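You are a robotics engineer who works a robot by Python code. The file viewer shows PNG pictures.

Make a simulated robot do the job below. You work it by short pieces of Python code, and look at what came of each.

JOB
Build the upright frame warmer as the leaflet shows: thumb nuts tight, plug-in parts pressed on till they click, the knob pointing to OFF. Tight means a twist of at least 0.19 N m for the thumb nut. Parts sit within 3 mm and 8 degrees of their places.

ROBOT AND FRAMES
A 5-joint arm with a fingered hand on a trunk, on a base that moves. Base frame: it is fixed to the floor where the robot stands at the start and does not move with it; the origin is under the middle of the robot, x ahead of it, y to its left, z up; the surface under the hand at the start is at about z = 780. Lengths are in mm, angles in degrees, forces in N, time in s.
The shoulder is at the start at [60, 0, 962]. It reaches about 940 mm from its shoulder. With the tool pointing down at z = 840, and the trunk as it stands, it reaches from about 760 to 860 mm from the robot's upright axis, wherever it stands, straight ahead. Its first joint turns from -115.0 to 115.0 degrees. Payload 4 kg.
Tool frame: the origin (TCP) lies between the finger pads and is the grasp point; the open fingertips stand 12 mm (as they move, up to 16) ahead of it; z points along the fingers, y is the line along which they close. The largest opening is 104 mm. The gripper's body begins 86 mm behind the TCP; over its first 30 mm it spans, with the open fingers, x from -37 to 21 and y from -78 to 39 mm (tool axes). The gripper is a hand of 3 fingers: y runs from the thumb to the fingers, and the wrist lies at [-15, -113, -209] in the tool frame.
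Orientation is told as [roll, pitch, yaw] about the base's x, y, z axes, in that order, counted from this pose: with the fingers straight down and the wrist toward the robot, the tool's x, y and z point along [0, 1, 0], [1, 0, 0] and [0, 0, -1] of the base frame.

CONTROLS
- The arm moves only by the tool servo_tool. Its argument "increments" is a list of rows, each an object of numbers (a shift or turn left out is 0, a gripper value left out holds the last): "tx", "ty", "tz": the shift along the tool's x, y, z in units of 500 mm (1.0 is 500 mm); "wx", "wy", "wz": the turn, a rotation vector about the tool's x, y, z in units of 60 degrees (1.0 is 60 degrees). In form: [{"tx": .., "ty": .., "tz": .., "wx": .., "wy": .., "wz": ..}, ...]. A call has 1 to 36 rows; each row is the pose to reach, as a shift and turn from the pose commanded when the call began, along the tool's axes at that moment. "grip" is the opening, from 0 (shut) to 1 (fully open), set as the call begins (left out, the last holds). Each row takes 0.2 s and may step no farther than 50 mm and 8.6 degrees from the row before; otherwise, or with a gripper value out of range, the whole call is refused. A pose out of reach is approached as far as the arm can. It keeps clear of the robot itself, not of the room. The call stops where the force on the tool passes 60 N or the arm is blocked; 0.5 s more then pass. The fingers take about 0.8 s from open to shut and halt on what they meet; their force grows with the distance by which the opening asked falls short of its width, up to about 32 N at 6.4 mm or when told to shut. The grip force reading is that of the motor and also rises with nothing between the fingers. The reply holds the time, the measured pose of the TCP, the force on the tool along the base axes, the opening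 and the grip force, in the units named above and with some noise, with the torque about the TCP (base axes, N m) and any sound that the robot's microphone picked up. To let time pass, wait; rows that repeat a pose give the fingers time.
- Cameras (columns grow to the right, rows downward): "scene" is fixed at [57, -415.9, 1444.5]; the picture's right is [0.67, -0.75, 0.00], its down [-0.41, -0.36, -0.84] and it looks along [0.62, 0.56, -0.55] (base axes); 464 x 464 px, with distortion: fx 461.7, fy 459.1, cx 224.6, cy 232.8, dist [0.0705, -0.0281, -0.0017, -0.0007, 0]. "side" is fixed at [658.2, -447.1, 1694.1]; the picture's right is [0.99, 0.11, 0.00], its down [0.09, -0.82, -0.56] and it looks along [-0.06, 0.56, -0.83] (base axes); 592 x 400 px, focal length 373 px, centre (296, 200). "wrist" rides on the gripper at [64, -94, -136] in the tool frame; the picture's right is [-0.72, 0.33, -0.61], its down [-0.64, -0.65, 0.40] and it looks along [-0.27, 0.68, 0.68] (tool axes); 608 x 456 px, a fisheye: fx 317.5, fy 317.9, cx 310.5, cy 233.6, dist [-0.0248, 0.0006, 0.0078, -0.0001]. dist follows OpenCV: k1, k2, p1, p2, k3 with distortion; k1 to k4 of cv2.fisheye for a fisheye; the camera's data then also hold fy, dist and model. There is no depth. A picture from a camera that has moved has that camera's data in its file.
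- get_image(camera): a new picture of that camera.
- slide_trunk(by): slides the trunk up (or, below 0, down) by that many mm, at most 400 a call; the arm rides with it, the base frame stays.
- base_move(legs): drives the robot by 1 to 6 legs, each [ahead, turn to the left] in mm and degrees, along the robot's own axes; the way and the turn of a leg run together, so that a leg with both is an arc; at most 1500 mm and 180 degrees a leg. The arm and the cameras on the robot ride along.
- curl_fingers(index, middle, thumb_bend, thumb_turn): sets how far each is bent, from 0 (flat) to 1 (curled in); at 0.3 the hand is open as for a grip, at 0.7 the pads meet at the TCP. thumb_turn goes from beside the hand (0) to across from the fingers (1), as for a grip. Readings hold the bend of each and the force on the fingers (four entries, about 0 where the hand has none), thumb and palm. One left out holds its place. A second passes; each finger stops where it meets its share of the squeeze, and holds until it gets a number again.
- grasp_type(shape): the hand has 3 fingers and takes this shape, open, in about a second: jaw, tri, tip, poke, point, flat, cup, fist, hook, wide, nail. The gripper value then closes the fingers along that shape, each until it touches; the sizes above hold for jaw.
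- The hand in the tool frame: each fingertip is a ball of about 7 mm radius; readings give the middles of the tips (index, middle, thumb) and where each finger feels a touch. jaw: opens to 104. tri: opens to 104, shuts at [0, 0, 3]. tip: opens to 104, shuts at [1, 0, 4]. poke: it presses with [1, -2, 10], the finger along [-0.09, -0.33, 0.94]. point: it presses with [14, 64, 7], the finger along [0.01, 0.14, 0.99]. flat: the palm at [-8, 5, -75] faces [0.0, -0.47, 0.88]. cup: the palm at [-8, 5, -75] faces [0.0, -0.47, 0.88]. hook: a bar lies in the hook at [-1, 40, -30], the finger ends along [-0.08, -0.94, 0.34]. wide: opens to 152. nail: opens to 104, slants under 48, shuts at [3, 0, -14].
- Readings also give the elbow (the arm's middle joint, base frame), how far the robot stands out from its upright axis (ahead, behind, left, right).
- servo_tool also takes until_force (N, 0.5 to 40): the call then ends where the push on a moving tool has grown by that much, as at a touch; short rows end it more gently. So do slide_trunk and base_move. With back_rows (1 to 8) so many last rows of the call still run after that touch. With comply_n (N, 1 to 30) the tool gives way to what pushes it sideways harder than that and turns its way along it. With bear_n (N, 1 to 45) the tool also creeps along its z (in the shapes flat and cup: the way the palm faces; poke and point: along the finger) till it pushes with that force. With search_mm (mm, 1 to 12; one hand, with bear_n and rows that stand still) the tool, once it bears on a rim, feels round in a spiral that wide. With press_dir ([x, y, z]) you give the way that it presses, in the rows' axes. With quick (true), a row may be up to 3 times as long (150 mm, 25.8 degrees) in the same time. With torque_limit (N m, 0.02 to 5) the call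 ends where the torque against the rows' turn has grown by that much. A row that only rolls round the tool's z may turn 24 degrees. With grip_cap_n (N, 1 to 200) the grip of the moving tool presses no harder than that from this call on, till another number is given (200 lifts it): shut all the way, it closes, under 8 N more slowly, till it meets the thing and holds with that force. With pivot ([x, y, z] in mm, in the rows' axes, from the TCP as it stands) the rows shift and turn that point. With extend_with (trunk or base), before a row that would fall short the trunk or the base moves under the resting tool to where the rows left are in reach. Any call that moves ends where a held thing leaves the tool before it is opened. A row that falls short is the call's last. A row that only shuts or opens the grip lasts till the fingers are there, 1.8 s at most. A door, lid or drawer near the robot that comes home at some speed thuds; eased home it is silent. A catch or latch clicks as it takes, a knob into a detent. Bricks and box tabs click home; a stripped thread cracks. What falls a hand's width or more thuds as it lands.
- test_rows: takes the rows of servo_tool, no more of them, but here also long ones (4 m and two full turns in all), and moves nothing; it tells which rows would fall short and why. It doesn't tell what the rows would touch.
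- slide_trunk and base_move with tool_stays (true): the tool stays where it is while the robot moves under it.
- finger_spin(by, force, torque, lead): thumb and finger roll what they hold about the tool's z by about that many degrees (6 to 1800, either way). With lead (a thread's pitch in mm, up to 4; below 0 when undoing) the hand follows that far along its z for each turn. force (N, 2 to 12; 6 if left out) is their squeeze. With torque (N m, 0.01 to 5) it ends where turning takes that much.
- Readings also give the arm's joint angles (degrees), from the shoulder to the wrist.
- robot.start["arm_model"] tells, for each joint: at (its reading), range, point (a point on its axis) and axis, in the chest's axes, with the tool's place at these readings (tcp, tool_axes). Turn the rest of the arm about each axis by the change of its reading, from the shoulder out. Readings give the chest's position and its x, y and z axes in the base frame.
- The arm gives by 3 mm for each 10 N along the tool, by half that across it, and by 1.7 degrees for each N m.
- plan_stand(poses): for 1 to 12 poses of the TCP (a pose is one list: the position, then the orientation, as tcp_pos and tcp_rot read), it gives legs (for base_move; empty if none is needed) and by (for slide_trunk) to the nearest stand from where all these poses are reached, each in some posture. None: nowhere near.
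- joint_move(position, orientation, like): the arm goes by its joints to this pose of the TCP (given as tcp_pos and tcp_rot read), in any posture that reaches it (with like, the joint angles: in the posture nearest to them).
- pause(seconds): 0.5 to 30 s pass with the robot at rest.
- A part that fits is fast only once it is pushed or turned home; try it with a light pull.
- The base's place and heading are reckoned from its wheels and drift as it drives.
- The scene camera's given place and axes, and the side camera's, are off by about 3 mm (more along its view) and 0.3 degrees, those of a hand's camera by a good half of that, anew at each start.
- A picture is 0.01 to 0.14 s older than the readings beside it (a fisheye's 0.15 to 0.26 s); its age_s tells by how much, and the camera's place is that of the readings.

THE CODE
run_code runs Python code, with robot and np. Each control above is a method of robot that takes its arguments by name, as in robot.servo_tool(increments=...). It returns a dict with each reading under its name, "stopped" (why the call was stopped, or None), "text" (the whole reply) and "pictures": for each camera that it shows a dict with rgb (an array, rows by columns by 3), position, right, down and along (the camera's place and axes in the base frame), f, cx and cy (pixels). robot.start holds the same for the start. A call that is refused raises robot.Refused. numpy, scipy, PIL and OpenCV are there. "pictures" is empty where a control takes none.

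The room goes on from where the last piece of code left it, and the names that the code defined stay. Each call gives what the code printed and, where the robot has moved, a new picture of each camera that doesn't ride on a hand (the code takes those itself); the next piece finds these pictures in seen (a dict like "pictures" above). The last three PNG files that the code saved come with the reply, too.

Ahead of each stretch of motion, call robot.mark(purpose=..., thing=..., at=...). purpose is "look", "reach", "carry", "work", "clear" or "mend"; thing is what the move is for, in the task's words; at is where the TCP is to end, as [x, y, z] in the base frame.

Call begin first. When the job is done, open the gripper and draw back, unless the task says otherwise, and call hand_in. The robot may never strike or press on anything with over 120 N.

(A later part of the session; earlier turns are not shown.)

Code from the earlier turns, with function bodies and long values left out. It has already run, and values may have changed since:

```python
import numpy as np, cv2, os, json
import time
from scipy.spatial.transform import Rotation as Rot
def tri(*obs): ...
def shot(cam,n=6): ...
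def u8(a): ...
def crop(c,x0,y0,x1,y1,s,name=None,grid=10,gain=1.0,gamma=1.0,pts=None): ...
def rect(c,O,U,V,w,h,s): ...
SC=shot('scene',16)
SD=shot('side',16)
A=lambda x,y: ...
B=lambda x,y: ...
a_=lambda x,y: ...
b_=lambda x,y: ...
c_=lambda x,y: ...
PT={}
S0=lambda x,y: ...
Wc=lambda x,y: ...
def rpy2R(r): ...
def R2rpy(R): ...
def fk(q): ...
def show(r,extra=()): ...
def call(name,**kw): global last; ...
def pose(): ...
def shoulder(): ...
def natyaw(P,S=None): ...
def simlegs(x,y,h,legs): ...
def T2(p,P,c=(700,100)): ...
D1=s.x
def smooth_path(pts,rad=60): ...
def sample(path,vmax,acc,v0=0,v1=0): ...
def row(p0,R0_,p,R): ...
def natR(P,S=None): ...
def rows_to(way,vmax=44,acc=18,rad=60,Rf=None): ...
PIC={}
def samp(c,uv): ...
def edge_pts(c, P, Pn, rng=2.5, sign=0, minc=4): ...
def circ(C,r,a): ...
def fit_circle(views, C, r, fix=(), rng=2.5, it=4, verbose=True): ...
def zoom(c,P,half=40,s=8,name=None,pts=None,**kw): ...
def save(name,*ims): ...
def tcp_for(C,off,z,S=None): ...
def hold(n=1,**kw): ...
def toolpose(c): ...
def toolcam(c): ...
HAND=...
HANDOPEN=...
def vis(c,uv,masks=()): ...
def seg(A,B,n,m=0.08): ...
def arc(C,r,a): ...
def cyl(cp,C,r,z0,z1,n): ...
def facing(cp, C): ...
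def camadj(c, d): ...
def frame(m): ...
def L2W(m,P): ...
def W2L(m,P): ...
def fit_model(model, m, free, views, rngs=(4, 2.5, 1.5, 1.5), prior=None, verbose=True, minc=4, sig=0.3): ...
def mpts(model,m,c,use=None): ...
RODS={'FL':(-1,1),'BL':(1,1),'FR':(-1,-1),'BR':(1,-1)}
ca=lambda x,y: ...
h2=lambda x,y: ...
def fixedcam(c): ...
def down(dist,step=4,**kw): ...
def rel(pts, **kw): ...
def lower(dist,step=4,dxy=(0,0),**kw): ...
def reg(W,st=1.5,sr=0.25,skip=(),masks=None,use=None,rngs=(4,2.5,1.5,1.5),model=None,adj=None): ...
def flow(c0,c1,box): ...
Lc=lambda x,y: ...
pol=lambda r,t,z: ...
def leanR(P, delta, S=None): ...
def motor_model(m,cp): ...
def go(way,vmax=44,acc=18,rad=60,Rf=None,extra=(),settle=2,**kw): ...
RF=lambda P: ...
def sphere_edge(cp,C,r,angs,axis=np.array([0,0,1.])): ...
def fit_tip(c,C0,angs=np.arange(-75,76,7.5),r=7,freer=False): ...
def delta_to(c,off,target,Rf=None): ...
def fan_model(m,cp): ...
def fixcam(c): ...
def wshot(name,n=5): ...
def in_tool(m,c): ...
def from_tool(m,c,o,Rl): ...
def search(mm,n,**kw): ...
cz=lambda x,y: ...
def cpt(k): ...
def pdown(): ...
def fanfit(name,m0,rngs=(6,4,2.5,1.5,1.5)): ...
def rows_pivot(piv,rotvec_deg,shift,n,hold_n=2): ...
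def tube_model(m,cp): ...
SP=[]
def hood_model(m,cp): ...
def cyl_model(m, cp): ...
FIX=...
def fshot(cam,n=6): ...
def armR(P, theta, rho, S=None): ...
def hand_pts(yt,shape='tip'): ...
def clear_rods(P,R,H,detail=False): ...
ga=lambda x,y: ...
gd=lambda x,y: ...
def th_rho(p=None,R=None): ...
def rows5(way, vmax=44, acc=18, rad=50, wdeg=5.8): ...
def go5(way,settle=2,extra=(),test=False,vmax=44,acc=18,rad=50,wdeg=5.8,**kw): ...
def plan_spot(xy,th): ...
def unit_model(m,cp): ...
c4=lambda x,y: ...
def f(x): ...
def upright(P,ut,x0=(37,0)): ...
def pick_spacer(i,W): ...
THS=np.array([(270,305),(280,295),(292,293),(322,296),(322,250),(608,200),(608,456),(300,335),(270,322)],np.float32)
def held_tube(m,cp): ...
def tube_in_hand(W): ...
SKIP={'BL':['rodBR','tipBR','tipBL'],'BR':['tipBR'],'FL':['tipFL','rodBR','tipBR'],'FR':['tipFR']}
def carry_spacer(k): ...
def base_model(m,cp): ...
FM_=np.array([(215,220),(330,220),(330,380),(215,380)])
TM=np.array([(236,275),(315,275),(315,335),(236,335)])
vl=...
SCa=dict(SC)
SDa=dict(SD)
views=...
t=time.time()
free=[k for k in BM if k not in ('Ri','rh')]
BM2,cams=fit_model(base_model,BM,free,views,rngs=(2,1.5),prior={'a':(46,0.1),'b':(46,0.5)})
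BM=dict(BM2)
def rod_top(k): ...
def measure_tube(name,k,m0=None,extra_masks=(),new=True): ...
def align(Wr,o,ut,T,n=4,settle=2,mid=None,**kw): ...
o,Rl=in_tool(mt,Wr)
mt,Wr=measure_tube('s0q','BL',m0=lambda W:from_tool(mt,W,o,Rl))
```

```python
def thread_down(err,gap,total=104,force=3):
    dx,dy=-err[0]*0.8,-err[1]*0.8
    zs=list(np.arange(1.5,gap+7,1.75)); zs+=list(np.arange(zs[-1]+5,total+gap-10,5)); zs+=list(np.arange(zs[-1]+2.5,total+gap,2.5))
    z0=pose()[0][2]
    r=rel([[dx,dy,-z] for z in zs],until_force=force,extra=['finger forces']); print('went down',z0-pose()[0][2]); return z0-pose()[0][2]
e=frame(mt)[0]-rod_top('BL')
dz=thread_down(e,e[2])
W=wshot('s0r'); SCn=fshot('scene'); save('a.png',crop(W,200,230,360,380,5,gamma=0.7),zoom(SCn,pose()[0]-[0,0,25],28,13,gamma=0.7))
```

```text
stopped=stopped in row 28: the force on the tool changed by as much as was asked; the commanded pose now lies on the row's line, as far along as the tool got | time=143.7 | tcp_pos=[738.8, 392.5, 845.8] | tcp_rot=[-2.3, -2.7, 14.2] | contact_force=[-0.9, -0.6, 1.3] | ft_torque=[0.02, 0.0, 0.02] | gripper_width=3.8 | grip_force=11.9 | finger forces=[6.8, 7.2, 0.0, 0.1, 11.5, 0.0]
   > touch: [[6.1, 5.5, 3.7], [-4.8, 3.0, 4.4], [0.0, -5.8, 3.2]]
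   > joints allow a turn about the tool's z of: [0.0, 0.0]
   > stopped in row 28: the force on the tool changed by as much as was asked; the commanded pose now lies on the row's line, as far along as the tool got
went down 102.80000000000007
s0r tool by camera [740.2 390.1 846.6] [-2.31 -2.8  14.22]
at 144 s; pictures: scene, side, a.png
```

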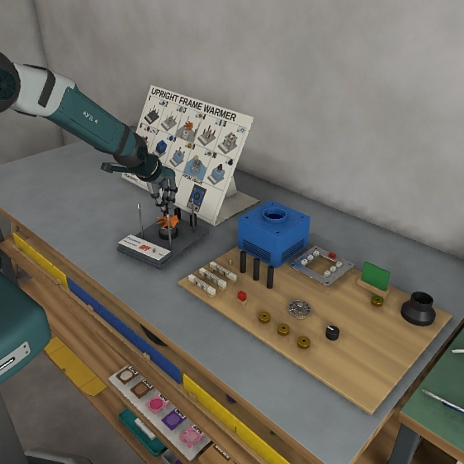

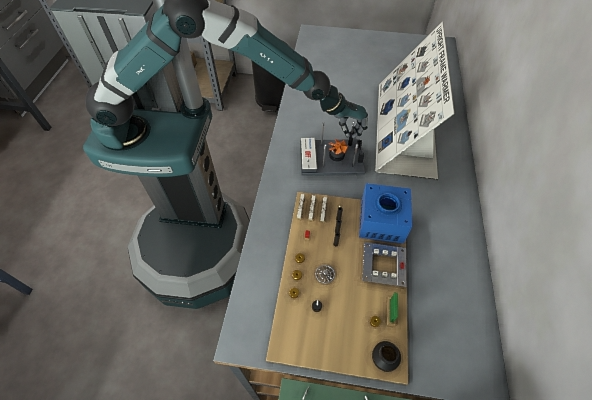

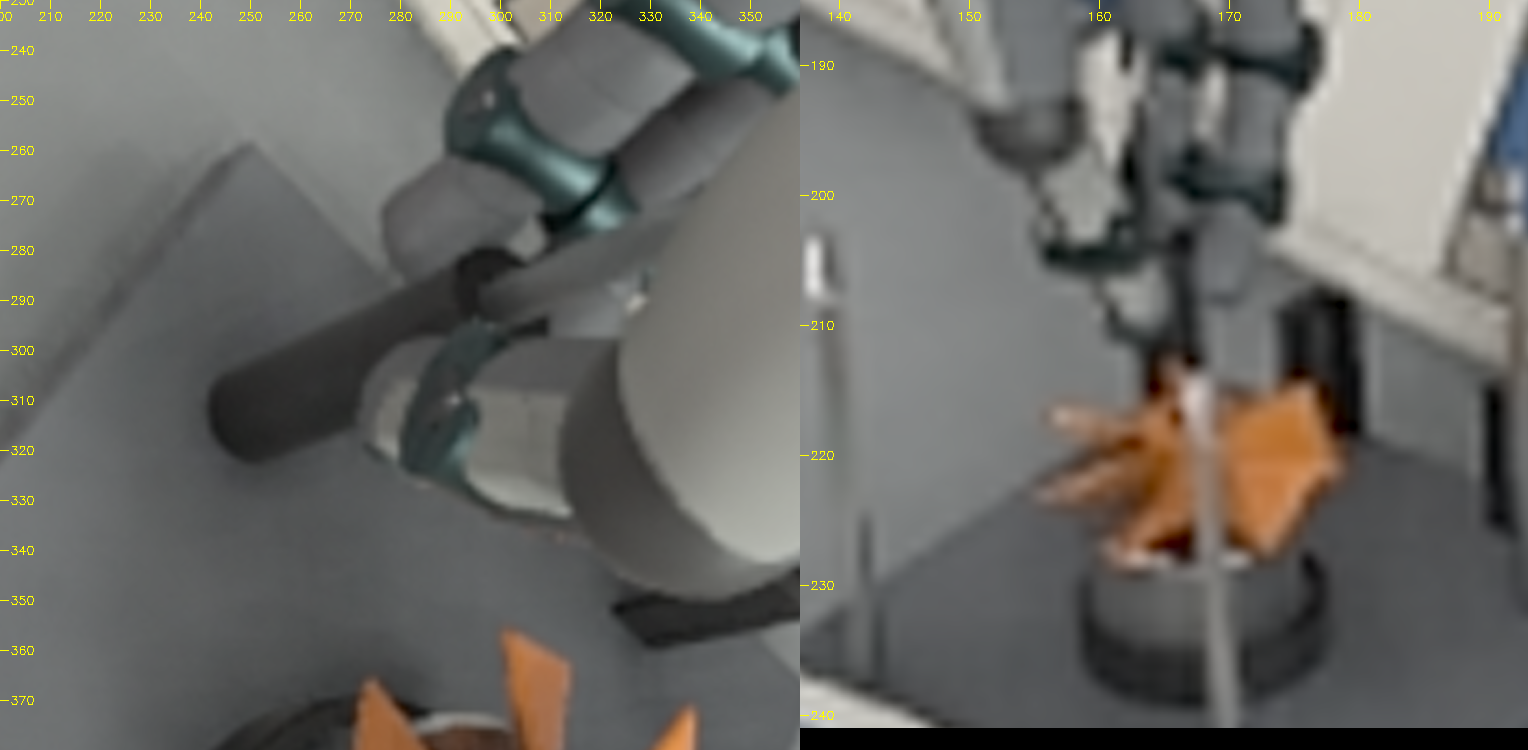

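```python
def release_and_fetch(i):
    p,_=pose(); G=tcp_for([SP[i]['X'],SP[i]['Y']],(0.3,0.8),864)
    robot.mark(purpose='clear',thing='spacer',at=[float(p[0]),float(p[1]),925.])
    r=hold(1,grip=0.26); assert r['gripper_width']>20
    robot.mark(purpose='reach',thing='spacer',at=[float(round(G[0])),float(round(G[1])),839.])
    r=go([[p[0],p[1],950],[G[0]-2,G[1]+25,930],G],rad=32)
    return wshot(f's{i}h')
def spacer_to_hover(i,k):
    W=release_and_fetch(i); r=pick_spacer(i,W); assert r['grip_force']>6
    carry_spacer(k)
    return measure_tube(f's{i}p',k)
BM['z0_BL']=60
mt,Wr=spacer_to_hover(1,'BR')
```

```text
stopped=None | time=144.9 | tcp_pos=[739.0, 392.5, 845.4] | tcp_rot=[-2.3, -2.7, 14.2] | contact_force=[-0.1, 0.2, 0.1] | ft_torque=[0.03, 0.01, -0.01] | gripper_width=27.3 | grip_force=0.0 | fingertips=[[8.0, 21.2, 3.7], [-7.9, 21.8, 4.9], [0.1, -22.5, 2.6]] | finger forces=[0.0, 0.0, 0.0, 0.0, 0.0, 0.1]
   > mean force: [0.13, -0.23, 0.53]
   > joints allow a turn about the tool's z of: [0.0, 0.0]
stopped=None | time=147.8 | tcp_pos=[710.6, 107.2, 863.7] | tcp_rot=[0.1, -0.2, -14.5] | contact_force=[-0.3, -0.7, -0.4] | ft_torque=[0.02, 0.02, 0.01] | gripper_width=27.3 | grip_force=0.0
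   > mean force: [0.33, 0.33, -0.18]
   > joints allow a turn about the tool's z of: [0.0, 0.0]
s1h tool by camera [711.5 106.8 865.2] [  0.05  -0.22 -14.29]
{'X': '714.87±0.17', 'Y': '106.51±0.17'}
  view n 41 med 0.24 adj [0. 0. 0. 0. 0. 0.]
shift [  2.5  -0.4 -26.2]
stopped=None | time=148.9 | tcp_pos=[714.5, 105.9, 838.7] | tcp_rot=[0.2, -0.2, -14.5] | contact_force=[-0.5, 0.1, -0.4] | ft_torque=[-0.04, 0.01, 0.02] | gripper_width=27.3 | grip_force=0.1
   > joints allow a turn about the tool's z of: [0.0, 0.0]
stopped=None | time=150.5 | tcp_pos=[714.3, 105.6, 838.4] | tcp_rot=[0.0, 0.0, -13.9] | contact_force=[0.4, -0.3, 0.4] | ft_torque=[-0.03, 0.0, -0.05] | gripper_width=4.2 | grip_force=8.1 | fingertips=[[8.4, 8.8, 3.4], [-8.9, 6.0, 3.4], [0.1, -10.2, 2.6]] | finger forces=[4.2, 4.4, 0.0, 0.0, 7.4, 0.1]
   > mean force: [0.07, -0.1, 0.15]
   > touch: [[6.0, 5.6, 4.4], [-4.6, 2.7, 5.4], [-0.3, -5.7, 3.1]]
   > joints allow a turn about the tool's z of: [0.0, 0.0]
stopped=None | time=153.0 | tcp_pos=[749.8, 303.7, 956.3] | tcp_rot=[0.3, -0.2, 3.0] | contact_force=[0.1, 0.6, 0.0] | ft_torque=[0.04, -0.05, -0.04] | gripper_width=4.2 | grip_force=8.4 | fingertips=[[8.6, 8.1, 4.1], [-8.9, 6.0, 3.4], [-0.5, -11.4, 3.6]] | finger forces=[4.9, 5.6, 0.0, 0.1, 7.7, 0.0]
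   > mean force: [-0.05, 0.36, 0.02]
   > touch: [[5.3, 6.3, 3.5], [-5.5, 2.0, 5.6], [-1.1, -6.3, 3.4]]
   > joints allow a turn about the tool's z of: [0.0, 0.0]
s1p tool by camera [749.  300.8 959.3] [ 0.24 -0.33  2.99]
{}
  view n 150 med 0.21 adj [-0.2   0.19 -1.23 -0.01  0.03  0.01]
  tool [748.82 301.02 958.12] [ 0.23 -0.3   3.  ]
wrist only: bottom-rod [-2.06  0.99 11.91]
all: bottom-rod [-2.82  1.47 13.48] axis [ 0.039 -0.014  0.999] in tool: bottom [ 1.7 -1.9 49.2] top [ 1.   0.5 -5.7]
at 153 s; pictures: scene, side, a.png
```

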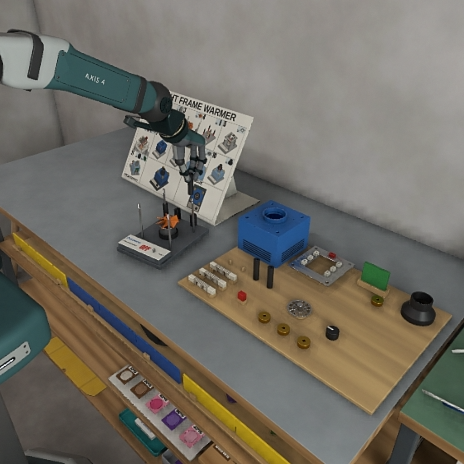

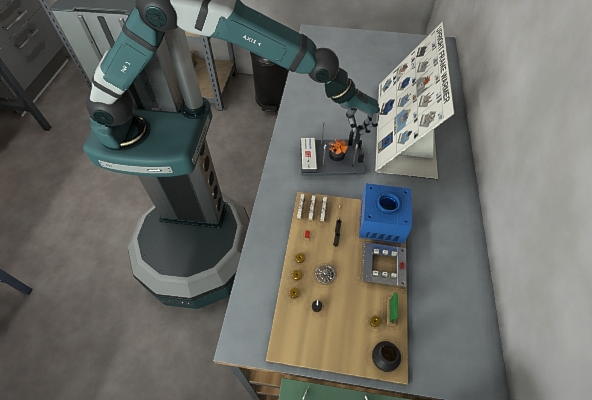

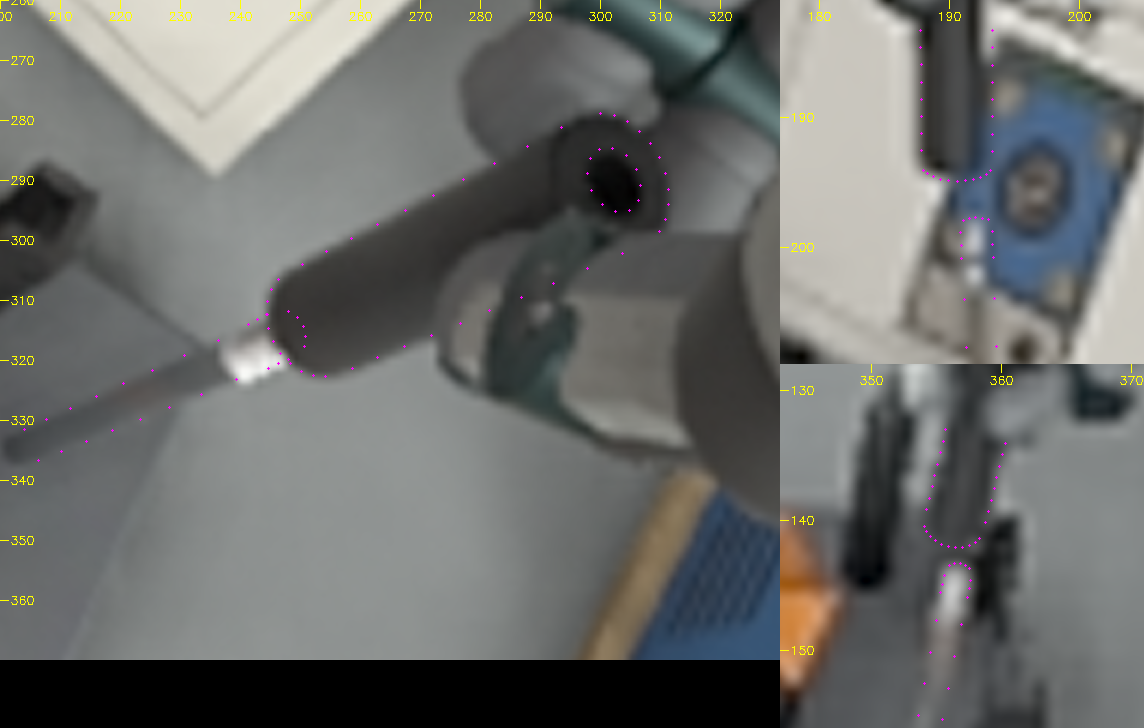

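```python
def finish_spacer(i,k,mt,Wr):
    o,Rl=in_tool(mt,Wr)
    align(Wr,o,Rl[:,2],rod_top(k)+[-0.2,0,4])
    m,Wr=measure_tube(f's{i}q',k,m0=lambda W:from_tool(mt,W,o,Rl))
    e=frame(m)[0]-rod_top(k)
    assert np.hypot(e[0],e[1])<1.8 and e[2]>1.5
    return thread_down(e,e[2])
dz=finish_spacer(1,'BR',mt,Wr)
```

```text
stopped=None | time=154.3 | tcp_pos=[750.5, 300.6, 947.0] | tcp_rot=[-0.8, -2.1, 4.1] | contact_force=[-0.4, -0.1, -0.3] | ft_torque=[0.03, -0.02, 0.0] | gripper_width=4.2 | grip_force=8.2
   > mean force: [0.26, -0.17, -0.27]
   > touch: [[5.8, 5.5, 4.3], [-5.5, 3.4, 5.1], [-1.1, -5.6, 2.9]]
   > joints allow a turn about the tool's z of: [0.0, 0.0]
s1q tool by camera [749.3 301.4 947.2] [-0.69 -2.13  4.29]
{}
  view n 145 med 0.15 adj [ 0.25 -0.97  0.6  -0.03  0.01  0.01]
  tool [749.6  300.42 947.84] [-0.72 -2.12  4.3 ]
wrist only: bottom-rod [-0.49  0.06  3.28]
all: bottom-rod [-0.8   0.26  3.87] axis [0.001 0.003 1.   ] in tool: bottom [ 1.8 -2.2 48.5] top [ 1.3 -0.1 -6.5]
stopped=stopped in row 28: the force on the tool changed by as much as was asked; the commanded pose now lies on the row's line, as far along as the tool got | time=160.6 | tcp_pos=[752.1, 300.4, 844.4] | tcp_rot=[-0.8, -2.1, 4.1] | contact_force=[-0.5, -0.2, 2.4] | ft_torque=[0.0, 0.01, 0.01] | gripper_width=3.0 | grip_force=11.3 | finger forces=[5.4, 7.0, 0.0, 0.1, 11.0, 0.0]
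   > touch: [[6.1, 5.2, 4.0], [-4.8, 2.7, 4.7], [0.2, -6.3, 2.9]]
   > joints allow a turn about the tool's z of: [0.0, 0.0]
   > stopped in row 28: the force on the tool changed by as much as was asked; the commanded pose now lies on the row's line, as far along as the tool got
went down 102.60000000000002
at 161 s; pictures: scene, side, a.png
```

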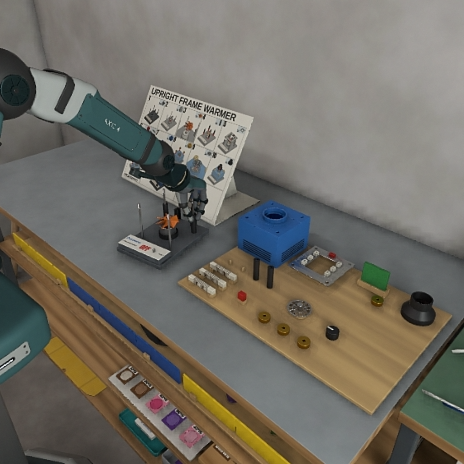

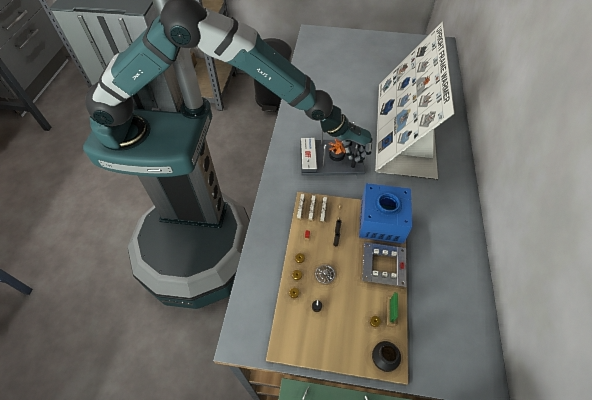

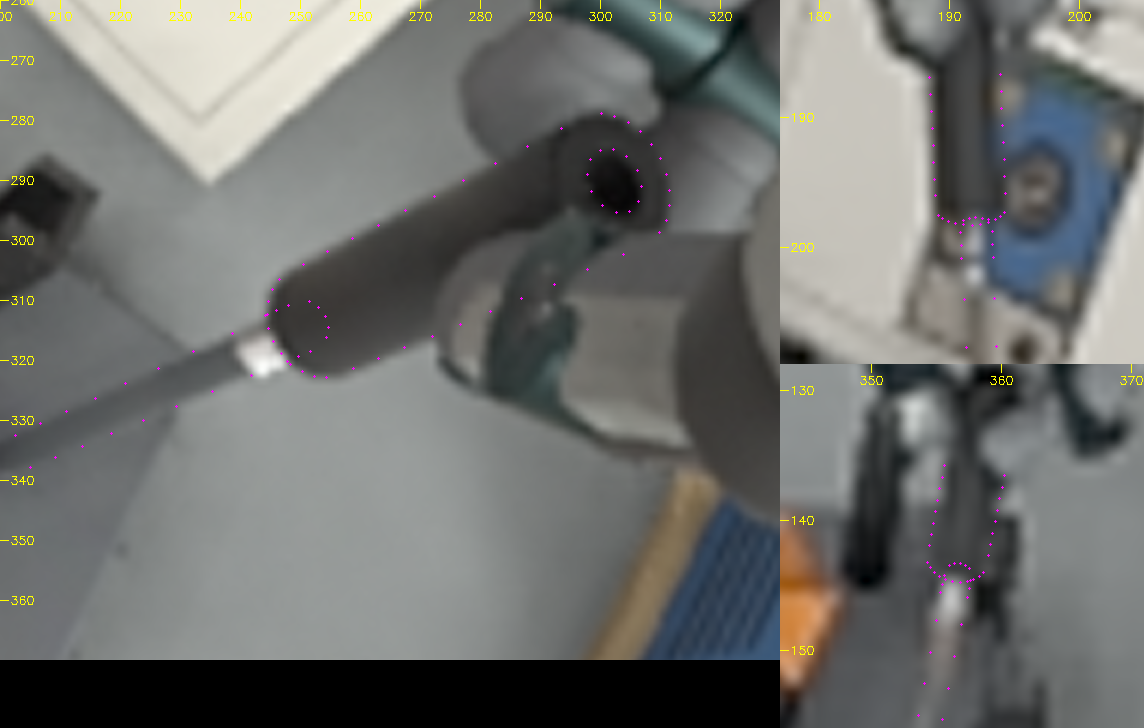

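```python
BM['z0_BR']=60
def tube_in_hand(W):
    p,R=toolpose(W); m=dict(SP[0]); O=p+R@[1.5,-1.5,49.5]; m.update(X=O[0],Y=O[1],Z=O[2],rx=0,ry=0,yaw=0); return m
mt,Wr=spacer_to_hover(2,'FL')
```

```text
stopped=None | time=161.7 | tcp_pos=[751.7, 300.8, 842.8] | tcp_rot=[-0.8, -2.1, 4.1] | contact_force=[-0.8, 0.0, 0.4] | ft_torque=[-0.02, -0.06, 0.02] | gripper_width=27.2 | grip_force=0.0 | fingertips=[[8.5, 21.4, 4.4], [-8.7, 21.2, 4.4], [0.0, -21.6, 3.2]] | finger forces=[0.1, 0.0, 0.1, 0.0, 0.0, 0.1]
   > mean force: [-0.19, -0.12, 0.8]
   > joints allow a turn about the tool's z of: [0.0, 0.0]
stopped=None | time=164.4 | tcp_pos=[710.1, 67.1, 865.7] | tcp_rot=[0.1, -0.2, -17.6] | contact_force=[0.5, 0.2, -0.2] | ft_torque=[0.02, 0.01, 0.02] | gripper_width=27.6 | grip_force=0.0
   > mean force: [0.23, -0.24, 0.5]
   > joints allow a turn about the tool's z of: [0.0, 0.0]
s2h tool by camera [709.3  65.8 865.9] [ -0.09  -0.27 -17.64]
{'X': '712.35±0.17', 'Y': '65.71±0.18'}
  view n 40 med 0.27 adj [0. 0. 0. 0. 0. 0.]
shift [  2.2  -0.2 -26.9]
stopped=None | time=165.5 | tcp_pos=[713.2, 66.7, 838.6] | tcp_rot=[0.1, -0.2, -17.6] | contact_force=[0.0, 1.1, 0.1] | ft_torque=[0.0, 0.01, 0.01] | gripper_width=27.6 | grip_force=0.0
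   > joints allow a turn about the tool's z of: [0.0, 0.0]
stopped=None | time=167.4 | tcp_pos=[713.3, 66.6, 838.8] | tcp_rot=[0.1, -0.3, -17.6] | contact_force=[0.3, 0.0, 0.1] | ft_torque=[0.01, -0.01, -0.01] | gripper_width=6.4 | grip_force=11.9 | fingertips=[[7.7, 8.9, 3.6], [-8.5, 7.2, 3.7], [-0.4, -10.4, 2.6]] | finger forces=[6.1, 6.2, 0.0, 0.0, 10.3, 0.0]
   > mean force: [-0.16, 0.14, 0.0]
   > touch: [[4.9, 6.4, 3.1], [-4.5, 4.0, 4.4], [0.2, -5.5, 2.8]]
   > joints allow a turn about the tool's z of: [0.0, 0.0]
stopped=None | time=170.5 | tcp_pos=[646.3, 380.2, 958.0] | tcp_rot=[0.0, 0.1, 11.7] | contact_force=[-0.4, -0.1, 0.5] | ft_torque=[0.02, -0.01, 0.0] | gripper_width=4.2 | grip_force=11.8 | fingertips=[[7.7, 8.9, 3.6], [-8.5, 7.2, 3.7], [-0.3, -9.7, 2.5]] | finger forces=[6.0, 7.1, 0.0, 0.0, 10.3, 0.1]
   > mean force: [0.29, 0.16, 0.13]
   > touch: [[5.7, 6.3, 4.1], [-4.7, 4.2, 4.0], [-0.3, -4.9, 3.5]]
   > joints allow a turn about the tool's z of: [0.0, 0.0]
s2p tool by camera [645.4 380.  956.4] [ 0.09  0.23 11.84]
{}
  view n 110 med 0.22 adj [ 0.14 -1.86  0.62 -0.1   0.04  0.06]
  tool [645.56 378.12 957.03] [ 0.    0.29 11.9 ]
wrist only: bottom-rod [-3.26 -0.81 12.12]
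all: bottom-rod [-3.3  -0.69 12.41] axis [ 0.041 -0.015  0.999] in tool: bottom [ 2.  -1.5 49.2] top [ 0.7  0.3 -5.7]
at 171 s; pictures: scene, side, a.png
```

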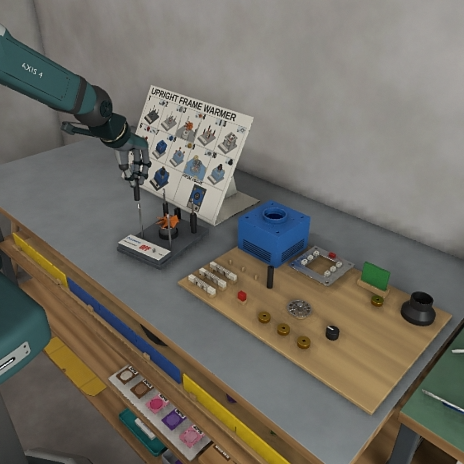

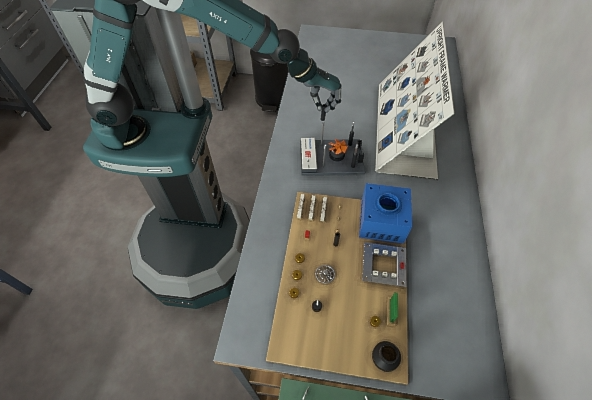

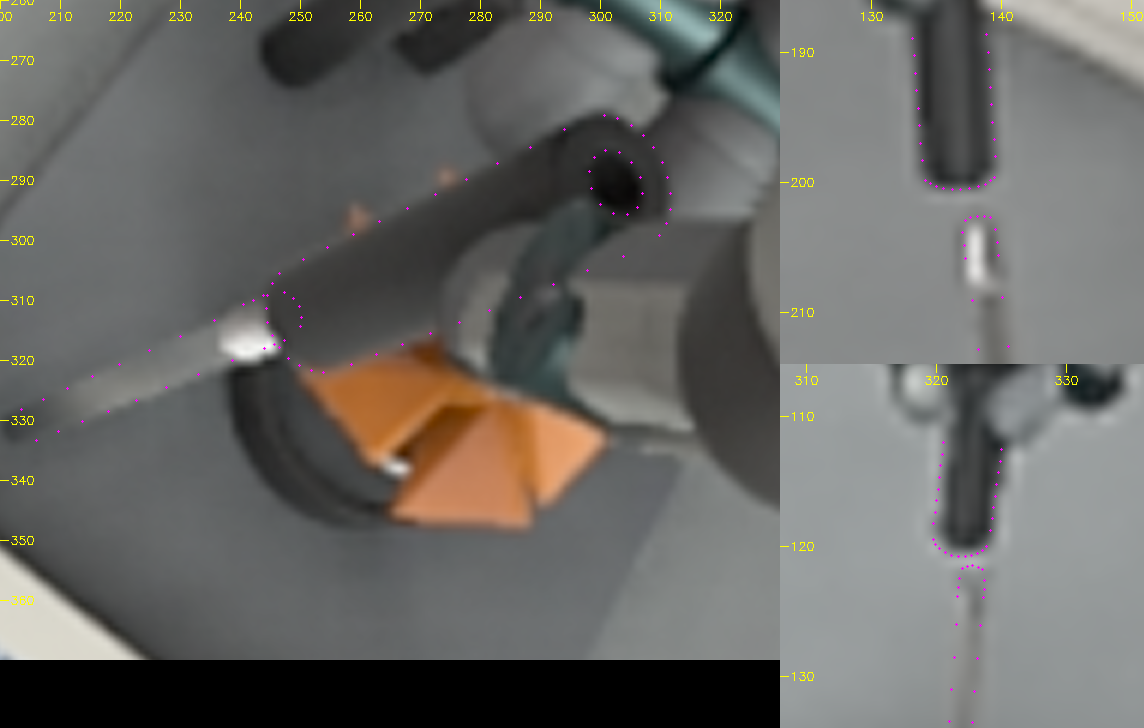

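```python
dz=finish_spacer(2,'FL',mt,Wr)
assert 100<dz<106
BM['z0_FL']=60
mt,Wr=spacer_to_hover(3,'FR')
```

```text
stopped=None | time=171.8 | tcp_pos=[647.9, 381.7, 947.8] | tcp_rot=[-1.1, -1.5, 13.4] | contact_force=[-0.5, -0.3, -0.6] | ft_torque=[0.0, 0.01, 0.0] | gripper_width=4.2 | grip_force=12.4
   > mean force: [-0.17, -0.07, -0.13]
   > touch: [[5.2, 6.0, 3.8], [-5.2, 4.4, 3.7], [-0.4, -5.0, 2.8]]
   > joints allow a turn about the tool's z of: [0.0, 0.0]
s2q tool by camera [646.4 380.5 947.8] [-1.18 -1.51 13.61]
{}
  view n 98 med 0.16 adj [ 1.36  0.4  -0.14  0.   -0.02 -0.01]
  tool [647.81 380.88 947.71] [-1.18 -1.53 13.61]
wrist only: bottom-rod [0.32 1.14 3.12]
all: bottom-rod [0.4  1.21 3.17] axis [0.009 0.004 1.   ] in tool: bottom [ 1.9 -1.7 49.1] top [ 0.9  0.3 -5.9]
stopped=stopped in row 27: the force on the tool changed by as much as was asked; the commanded pose now lies on the row's line, as far along as the tool got | time=178.0 | tcp_pos=[648.0, 379.8, 845.9] | tcp_rot=[-1.2, -1.5, 13.4] | contact_force=[-0.8, 0.5, 1.1] | ft_torque=[-0.07, -0.01, -0.01] | gripper_width=4.9 | grip_force=12.1 | finger forces=[5.8, 6.9, 0.1, 0.1, 11.3, 0.0]
   > touch: [[6.2, 6.2, 3.8], [-4.8, 4.0, 3.7], [-1.3, -5.2, 3.2]]
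   > joints allow a turn about the tool's z of: [0.0, 0.0]
   > stopped in row 27: the force on the tool changed by as much as was asked; the commanded pose now lies on the row's line, as far along as the tool got
went down 101.89999999999998
stopped=None | time=179.1 | tcp_pos=[648.2, 379.8, 845.6] | tcp_rot=[-1.2, -1.5, 13.4] | contact_force=[-0.6, -0.1, -0.4] | ft_torque=[-0.03, 0.01, -0.01] | gripper_width=28.3 | grip_force=0.1 | fingertips=[[8.8, 20.4, 4.2], [-8.9, 20.6, 4.3], [-0.3, -21.1, 3.6]] | finger forces=[0.1, 0.0, 0.1, 0.0, 0.0, 0.1]
   > mean force: [-0.03, -0.19, 0.58]
   > joints allow a turn about the tool's z of: [0.0, 0.0]
stopped=None | time=182.4 | tcp_pos=[706.4, 28.6, 864.4] | tcp_rot=[-0.2, -0.1, -20.9] | contact_force=[0.7, -0.1, -0.4] | ft_torque=[-0.02, 0.0, 0.0] | gripper_width=28.4 | grip_force=0.1
   > mean force: [0.02, -0.02, -0.42]
   > joints allow a turn about the tool's z of: [0.0, 0.0]
s3h tool by camera [705.7  27.9 867. ] [ -0.09  -0.15 -20.76]
{'X': '709.61±0.16', 'Y': '26.58±0.19'}
  view n 41 med 0.28 adj [0. 0. 0. 0. 0. 0.]
shift [  3.   -1.3 -28. ]
stopped=None | time=183.6 | tcp_pos=[711.1, 26.7, 837.6] | tcp_rot=[-0.2, -0.1, -20.9] | contact_force=[-0.4, 0.0, 0.3] | ft_torque=[0.0, 0.01, 0.0] | gripper_width=28.4 | grip_force=0.0
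   > joints allow a turn about the tool's z of: [0.0, 0.0]
stopped=None | time=185.4 | tcp_pos=[711.0, 26.7, 837.5] | tcp_rot=[-0.2, -0.1, -20.9] | contact_force=[0.0, 0.2, -0.6] | ft_torque=[-0.01, 0.01, 0.02] | gripper_width=5.1 | grip_force=8.5 | fingertips=[[9.5, 8.7, 3.9], [-8.9, 5.8, 4.0], [-0.5, -11.2, 3.1]] | finger forces=[4.5, 6.3, 0.1, 0.1, 9.8, 0.0]
   > mean force: [-0.35, -0.11, 0.2]
   > touch: [[6.1, 5.0, 3.8], [-4.6, 2.4, 4.0], [0.1, -6.2, 3.6]]
   > joints allow a turn about the tool's z of: [0.0, 0.0]
stopped=None | time=188.4 | tcp_pos=[659.5, 289.1, 957.7] | tcp_rot=[0.3, 0.1, 2.2] | contact_force=[0.4, -0.5, 0.4] | ft_torque=[-0.03, 0.01, 0.01] | gripper_width=3.2 | grip_force=8.4 | fingertips=[[8.6, 8.6, 4.8], [-8.9, 5.8, 4.0], [-0.5, -11.1, 3.2]] | finger forces=[4.8, 4.7, 0.1, 0.0, 8.0, 0.1]
   > mean force: [-0.09, 0.07, 0.22]
   > touch: [[5.2, 4.5, 4.0], [-4.9, 3.1, 3.9], [-0.4, -6.2, 2.3]]
   > joints allow a turn about the tool's z of: [0.0, 0.0]
s3p tool by camera [658.2 287.1 958.2] [0.19 0.06 2.16]
{}
  view n 167 med 0.13 adj [ 1.29 -0.57  0.08 -0.03  0.01 -0.  ]
  tool [659.53 286.52 958.24] [0.17 0.08 2.16]
wrist only: bottom-rod [-1.98 -1.45 13.47]
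all: bottom-rod [-2.56 -1.15 14.42] axis [ 0.058 -0.015  0.998] in tool: bottom [ 1.7 -3.2 48.4] top [ 0.9 -0.1 -6.5]
at 188 s; pictures: scene, side, a.png
```

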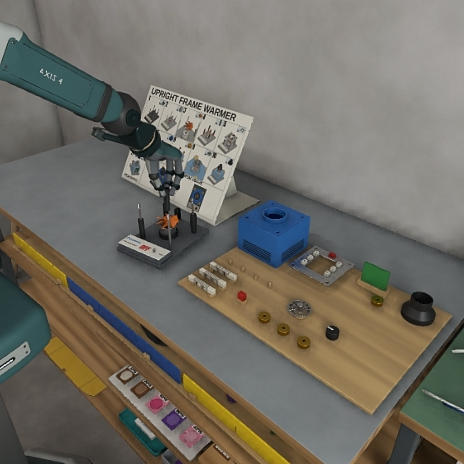

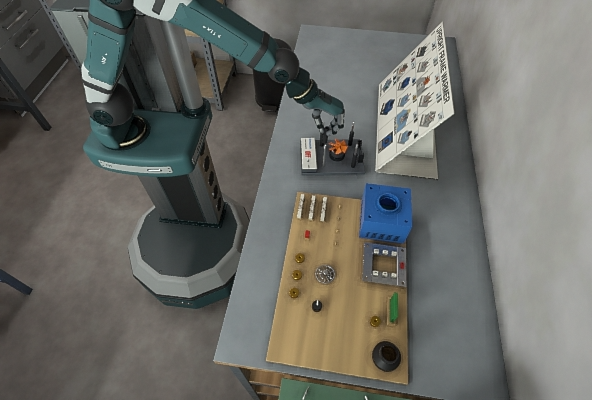

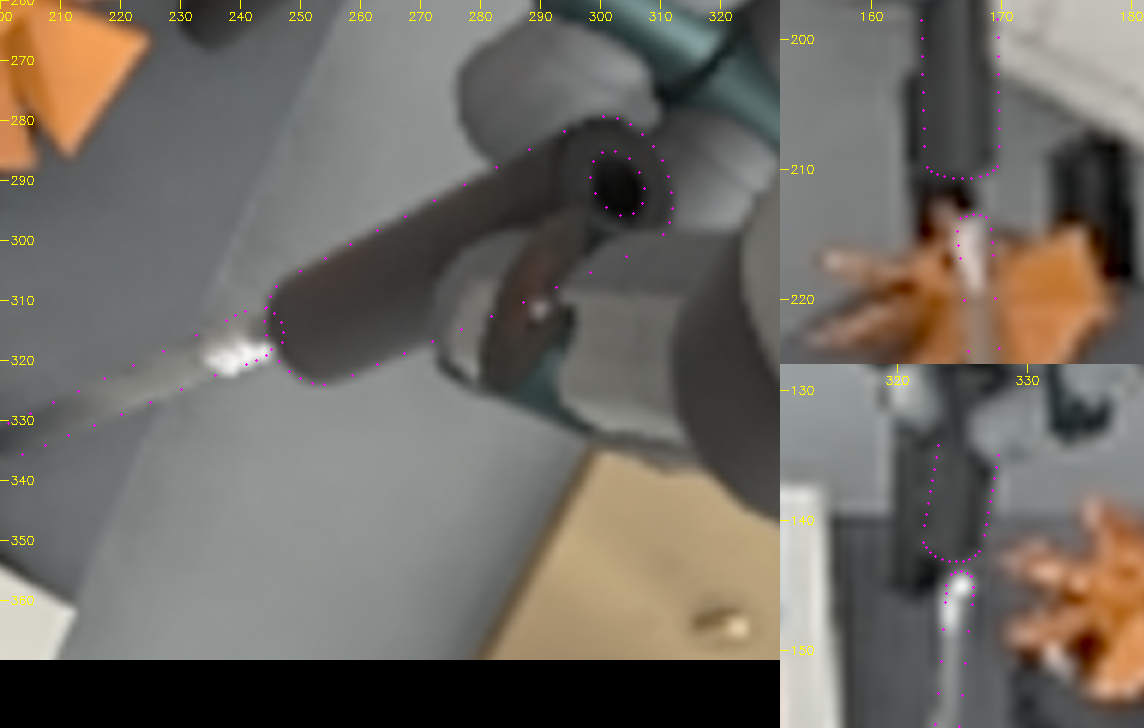

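```python
dz=finish_spacer(3,'FR',mt,Wr)
BM['z0_FR']=60
crop(PIC['f_low'],0,60,140,290,5,'b.png',gamma=0.8)
SCn=fshot('scene',12); SDn=fshot('side',12)
save('c.png',crop(SCn,280,235,365,300,10,gamma=0.9),crop(SDn,352,232,415,297,10,gamma=0.9))
crop(PIC['d5'],0,0,608,456,2,'d.png',grid=50)
```

```text
stopped=None | time=189.9 | tcp_pos=[659.5, 289.8, 947.9] | tcp_rot=[-0.6, -3.3, 3.4] | contact_force=[-0.1, 0.1, 0.3] | ft_torque=[0.02, 0.0, 0.0] | gripper_width=3.3 | grip_force=8.2
   > mean force: [-0.11, 0.05, 0.04]
   > touch: [[5.0, 5.6, 4.1], [-4.6, 2.8, 4.0], [0.1, -5.6, 2.6]]
   > joints allow a turn about the tool's z of: [0.0, 0.0]
s3q tool by camera [659.6 289.8 947.6] [-0.54 -3.28  3.44]
{}
  view n 169 med 0.12 adj [-0.35 -0.28  0.3  -0.02  0.02 -0.02]
  tool [659.22 289.5  947.88] [-0.56 -3.26  3.42]
wrist only: bottom-rod [0.11 1.32 4.09]
all: bottom-rod [-0.08  1.4   4.36] axis [-0.006 -0.003  1.   ] in tool: bottom [ 1.8 -3.2 48. ] top [ 1.1 -0.4 -6.9]
stopped=stopped in row 28: the force on the tool changed by as much as was asked; the commanded pose now lies on the row's line, as far along as the tool got | time=196.2 | tcp_pos=[660.4, 288.5, 844.5] | tcp_rot=[-0.8, -3.3, 3.8] | contact_force=[-0.7, -0.2, 1.5] | ft_torque=[0.01, 0.0, 0.01] | gripper_width=3.3 | grip_force=10.7 | finger forces=[6.9, 7.9, 0.0, 0.0, 10.6, 0.0]
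   > touch: [[5.5, 4.5, 3.5], [-5.3, 3.1, 4.3], [-1.6, -6.0, 3.6]]
   > joints allow a turn about the tool's z of: [0.0, 0.0]
   > stopped in row 28: the force on the tool changed by as much as was asked; the commanded pose now lies on the row's line, as far along as the tool got
went down 103.39999999999998
at 196 s; pictures: scene, side, b.png, c.png, d.png
```

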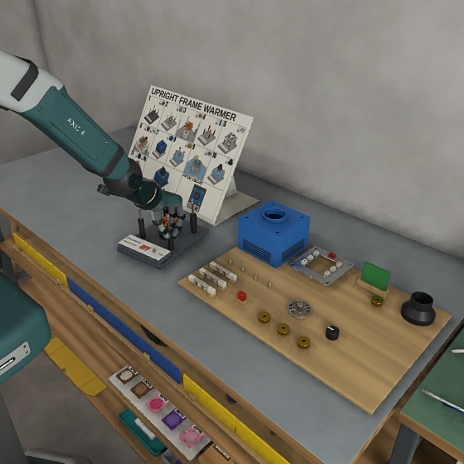

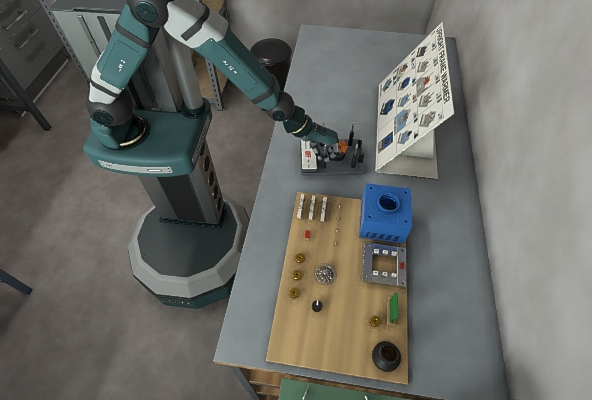

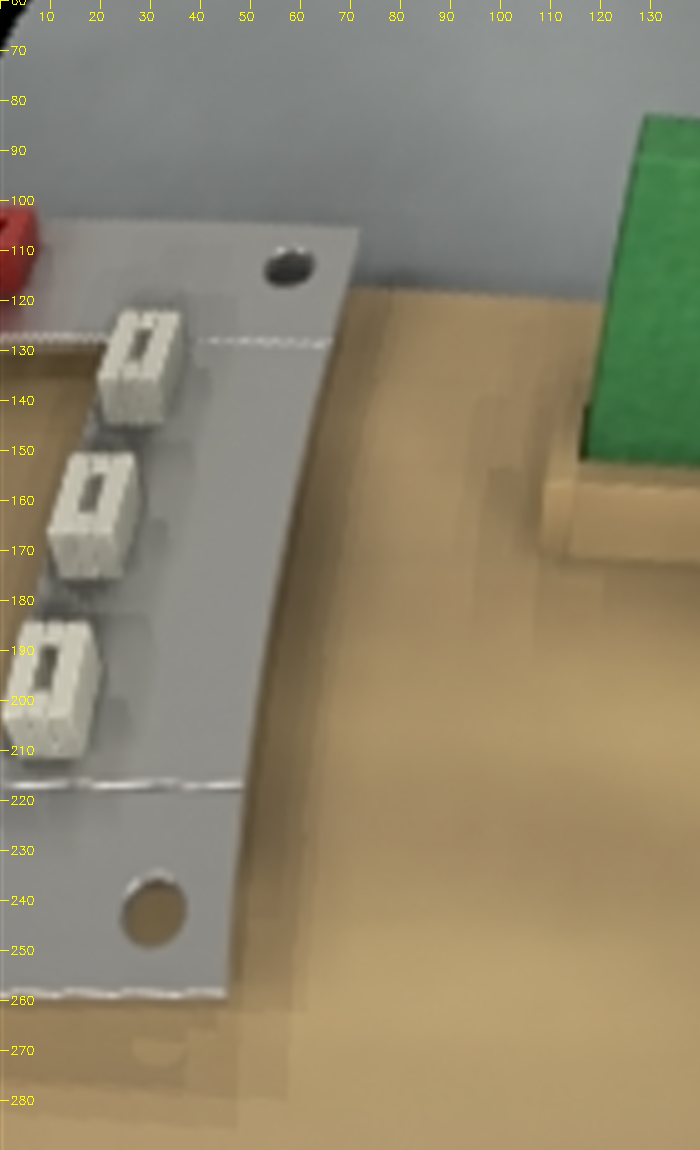

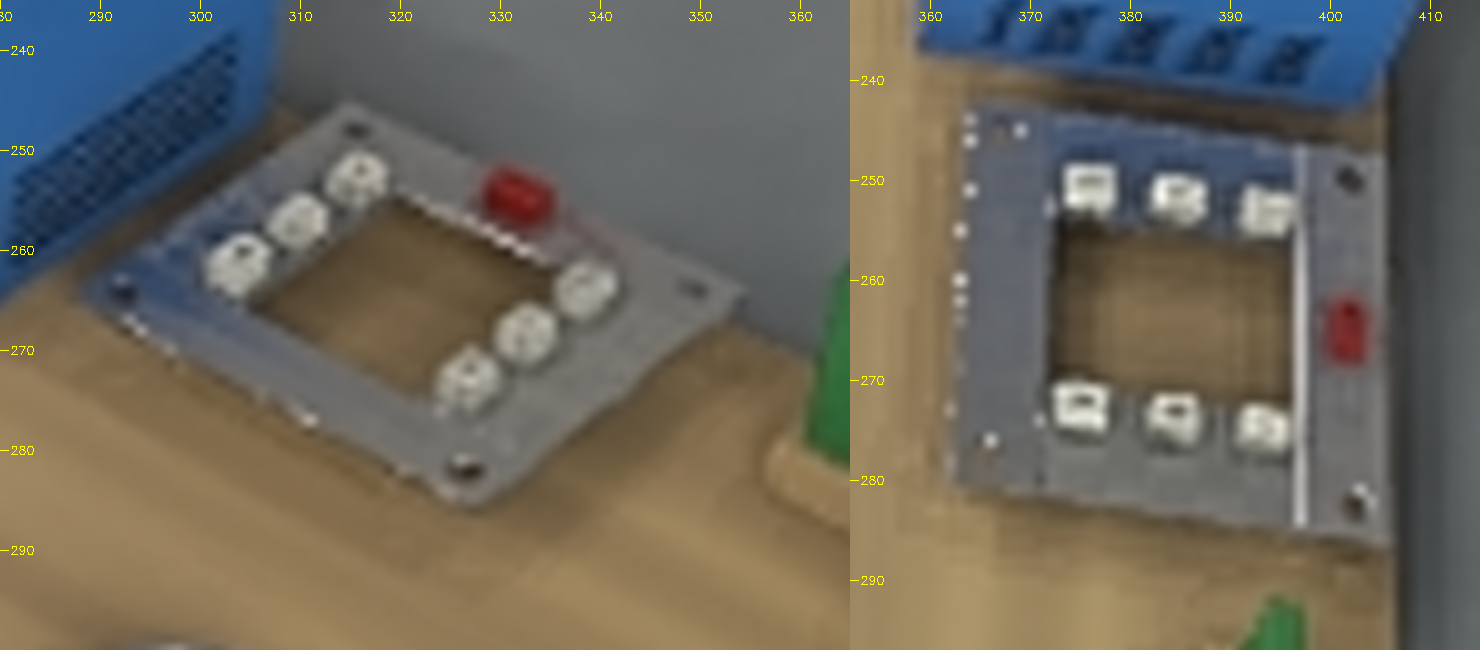

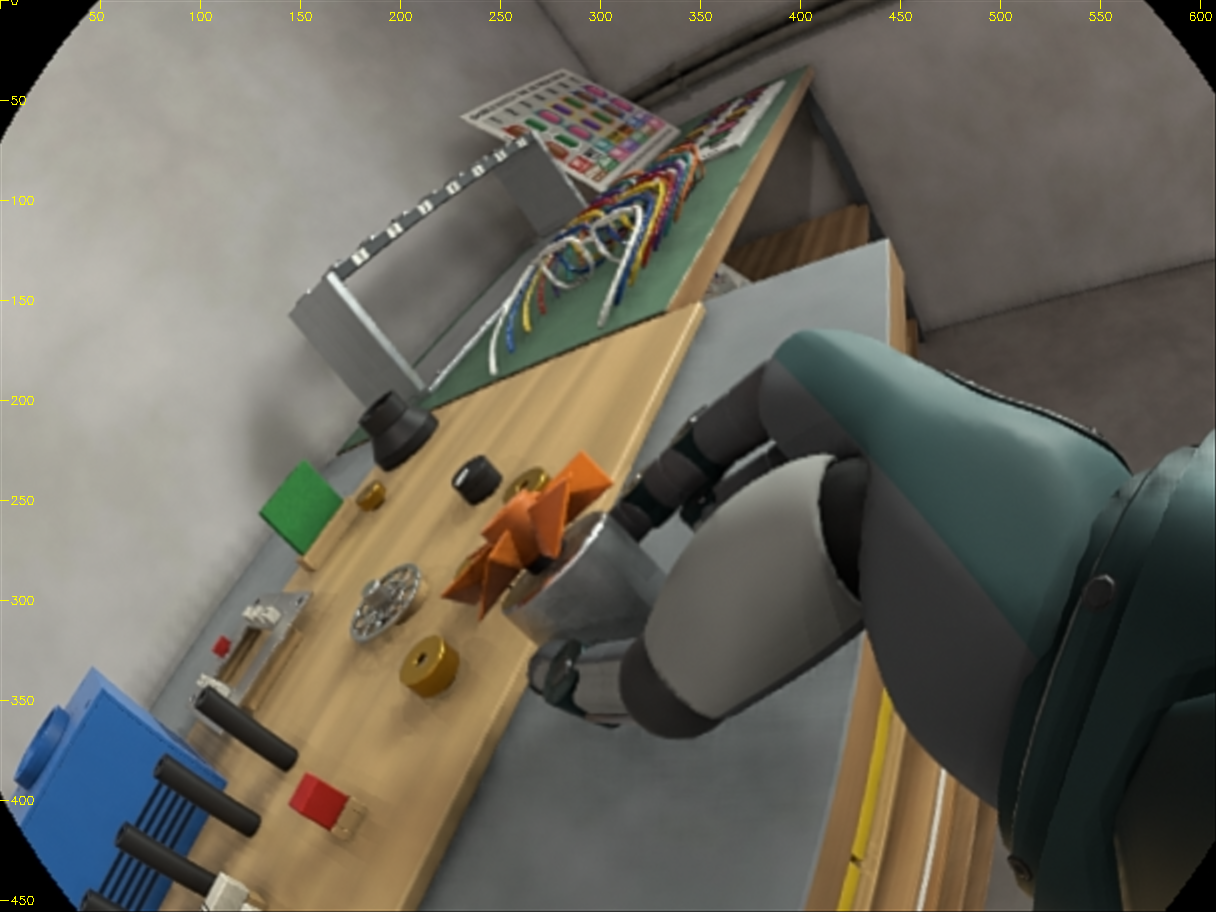

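```python
save('a.png',crop(PIC['d5'],85,285,165,375,10,gamma=0.8),crop(PIC['d5'],135,375,195,430,12,gamma=0.8))
def plate_model(m,cp):
    E={}; a,b=m['a'],m['b']; c=[(-a,b),(a,b),(a,-b),(-a,-b)]; nm=['L','B','R','F']; nrm=[(0,1),(1,0),(0,-1),(-1,0)]
    for i in range(4):
        v=np.dot(np.array(cp[:2])-np.array(c[i]),nrm[i])>0; z=-m['t'] if v else 0
        E['out'+nm[i]]=seg((*c[i],z),(*c[(i+1)%4],z),14)
    wa,wb=m['wa'],m['wb']
    E['winF']=seg((-wa,20,0 if cp[0]<-wa else -m['t']),(-wa,-20,0 if cp[0]<-wa else -m['t']),8); E['winB']=seg((wa,20,0 if cp[0]>wa else -m['t']),(wa,-20,0 if cp[0]>wa else -m['t']),8)
    for k,(sx,sy) in RODS.items(): E['hole'+k]=arc([sx*46,sy*46,0],m['hr'],np.arange(0,360,30))
    return E
P0=T2(D1,np.mean([PT[k] for k in ('p_FL','p_BL','p_BR','p_FR')],0))+[-2,1,2]
PM=dict(X=P0[0],Y=P0[1],Z=803.5,yaw=-2.6,a=54,b=54,t=2,wa=32,wb=26,hr=3.5)
vs=[dict(cam=PIC[n],st=1,sr=0.1,masks=[HANDOPEN]) for n in ('f_low','f_hover','m_low','m_hover')]+[dict(cam=SCn,st=4,sr=0.05,rs=0.8),dict(cam=SDn,st=4,sr=0.05,rs=0.8)]
PM,cs=fit_model(plate_model,PM,['X','Y','Z','yaw','a','b','t','wa','hr'],vs,rngs=(4,2.5,1.5,1.5))
save('b.png',crop(cs[1],0,110,100,290,4,pts=mpts(plate_model,PM,cs[1])),crop(cs[4],280,235,365,300,7,pts=mpts(plate_model,PM,cs[4])),crop(cs[5],352,232,415,297,7,pts=mpts(plate_model,PM,cs[5])))
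```

```text
{'X': '837.05±0.67', 'Y': '-23.55±0.53', 'Z': '804.89±0.68', 'yaw': '-2.61±0.10', 'a': '54.95±0.19', 'b': '54.98±0.16', 't': '-0.04±0.42', 'wa': '31.67±0.32', 'hr': '3.57±0.07'}
  view n 49 med 0.14 adj [ 0.44 -0.41  0.11  0.    0.   -0.03]
  view n 54 med 0.17 adj [-0.43 -0.15 -0.71 -0.03  0.02  0.02]
  view n 21 med 0.1 adj [ 0.38  0.7   0.91  0.03 -0.03  0.01]
  view n 40 med 0.14 adj [-0.34  0.08 -0.49 -0.01  0.03  0.01]
  view n 114 med 0.17 adj [-0.82 -2.71  1.43  0.   -0.   -0.  ]
  view n 107 med 0.15 adj [ 0.06 -0.72  1.31 -0.   -0.   -0.  ]
at 196 s; pictures: a.png, b.png
```

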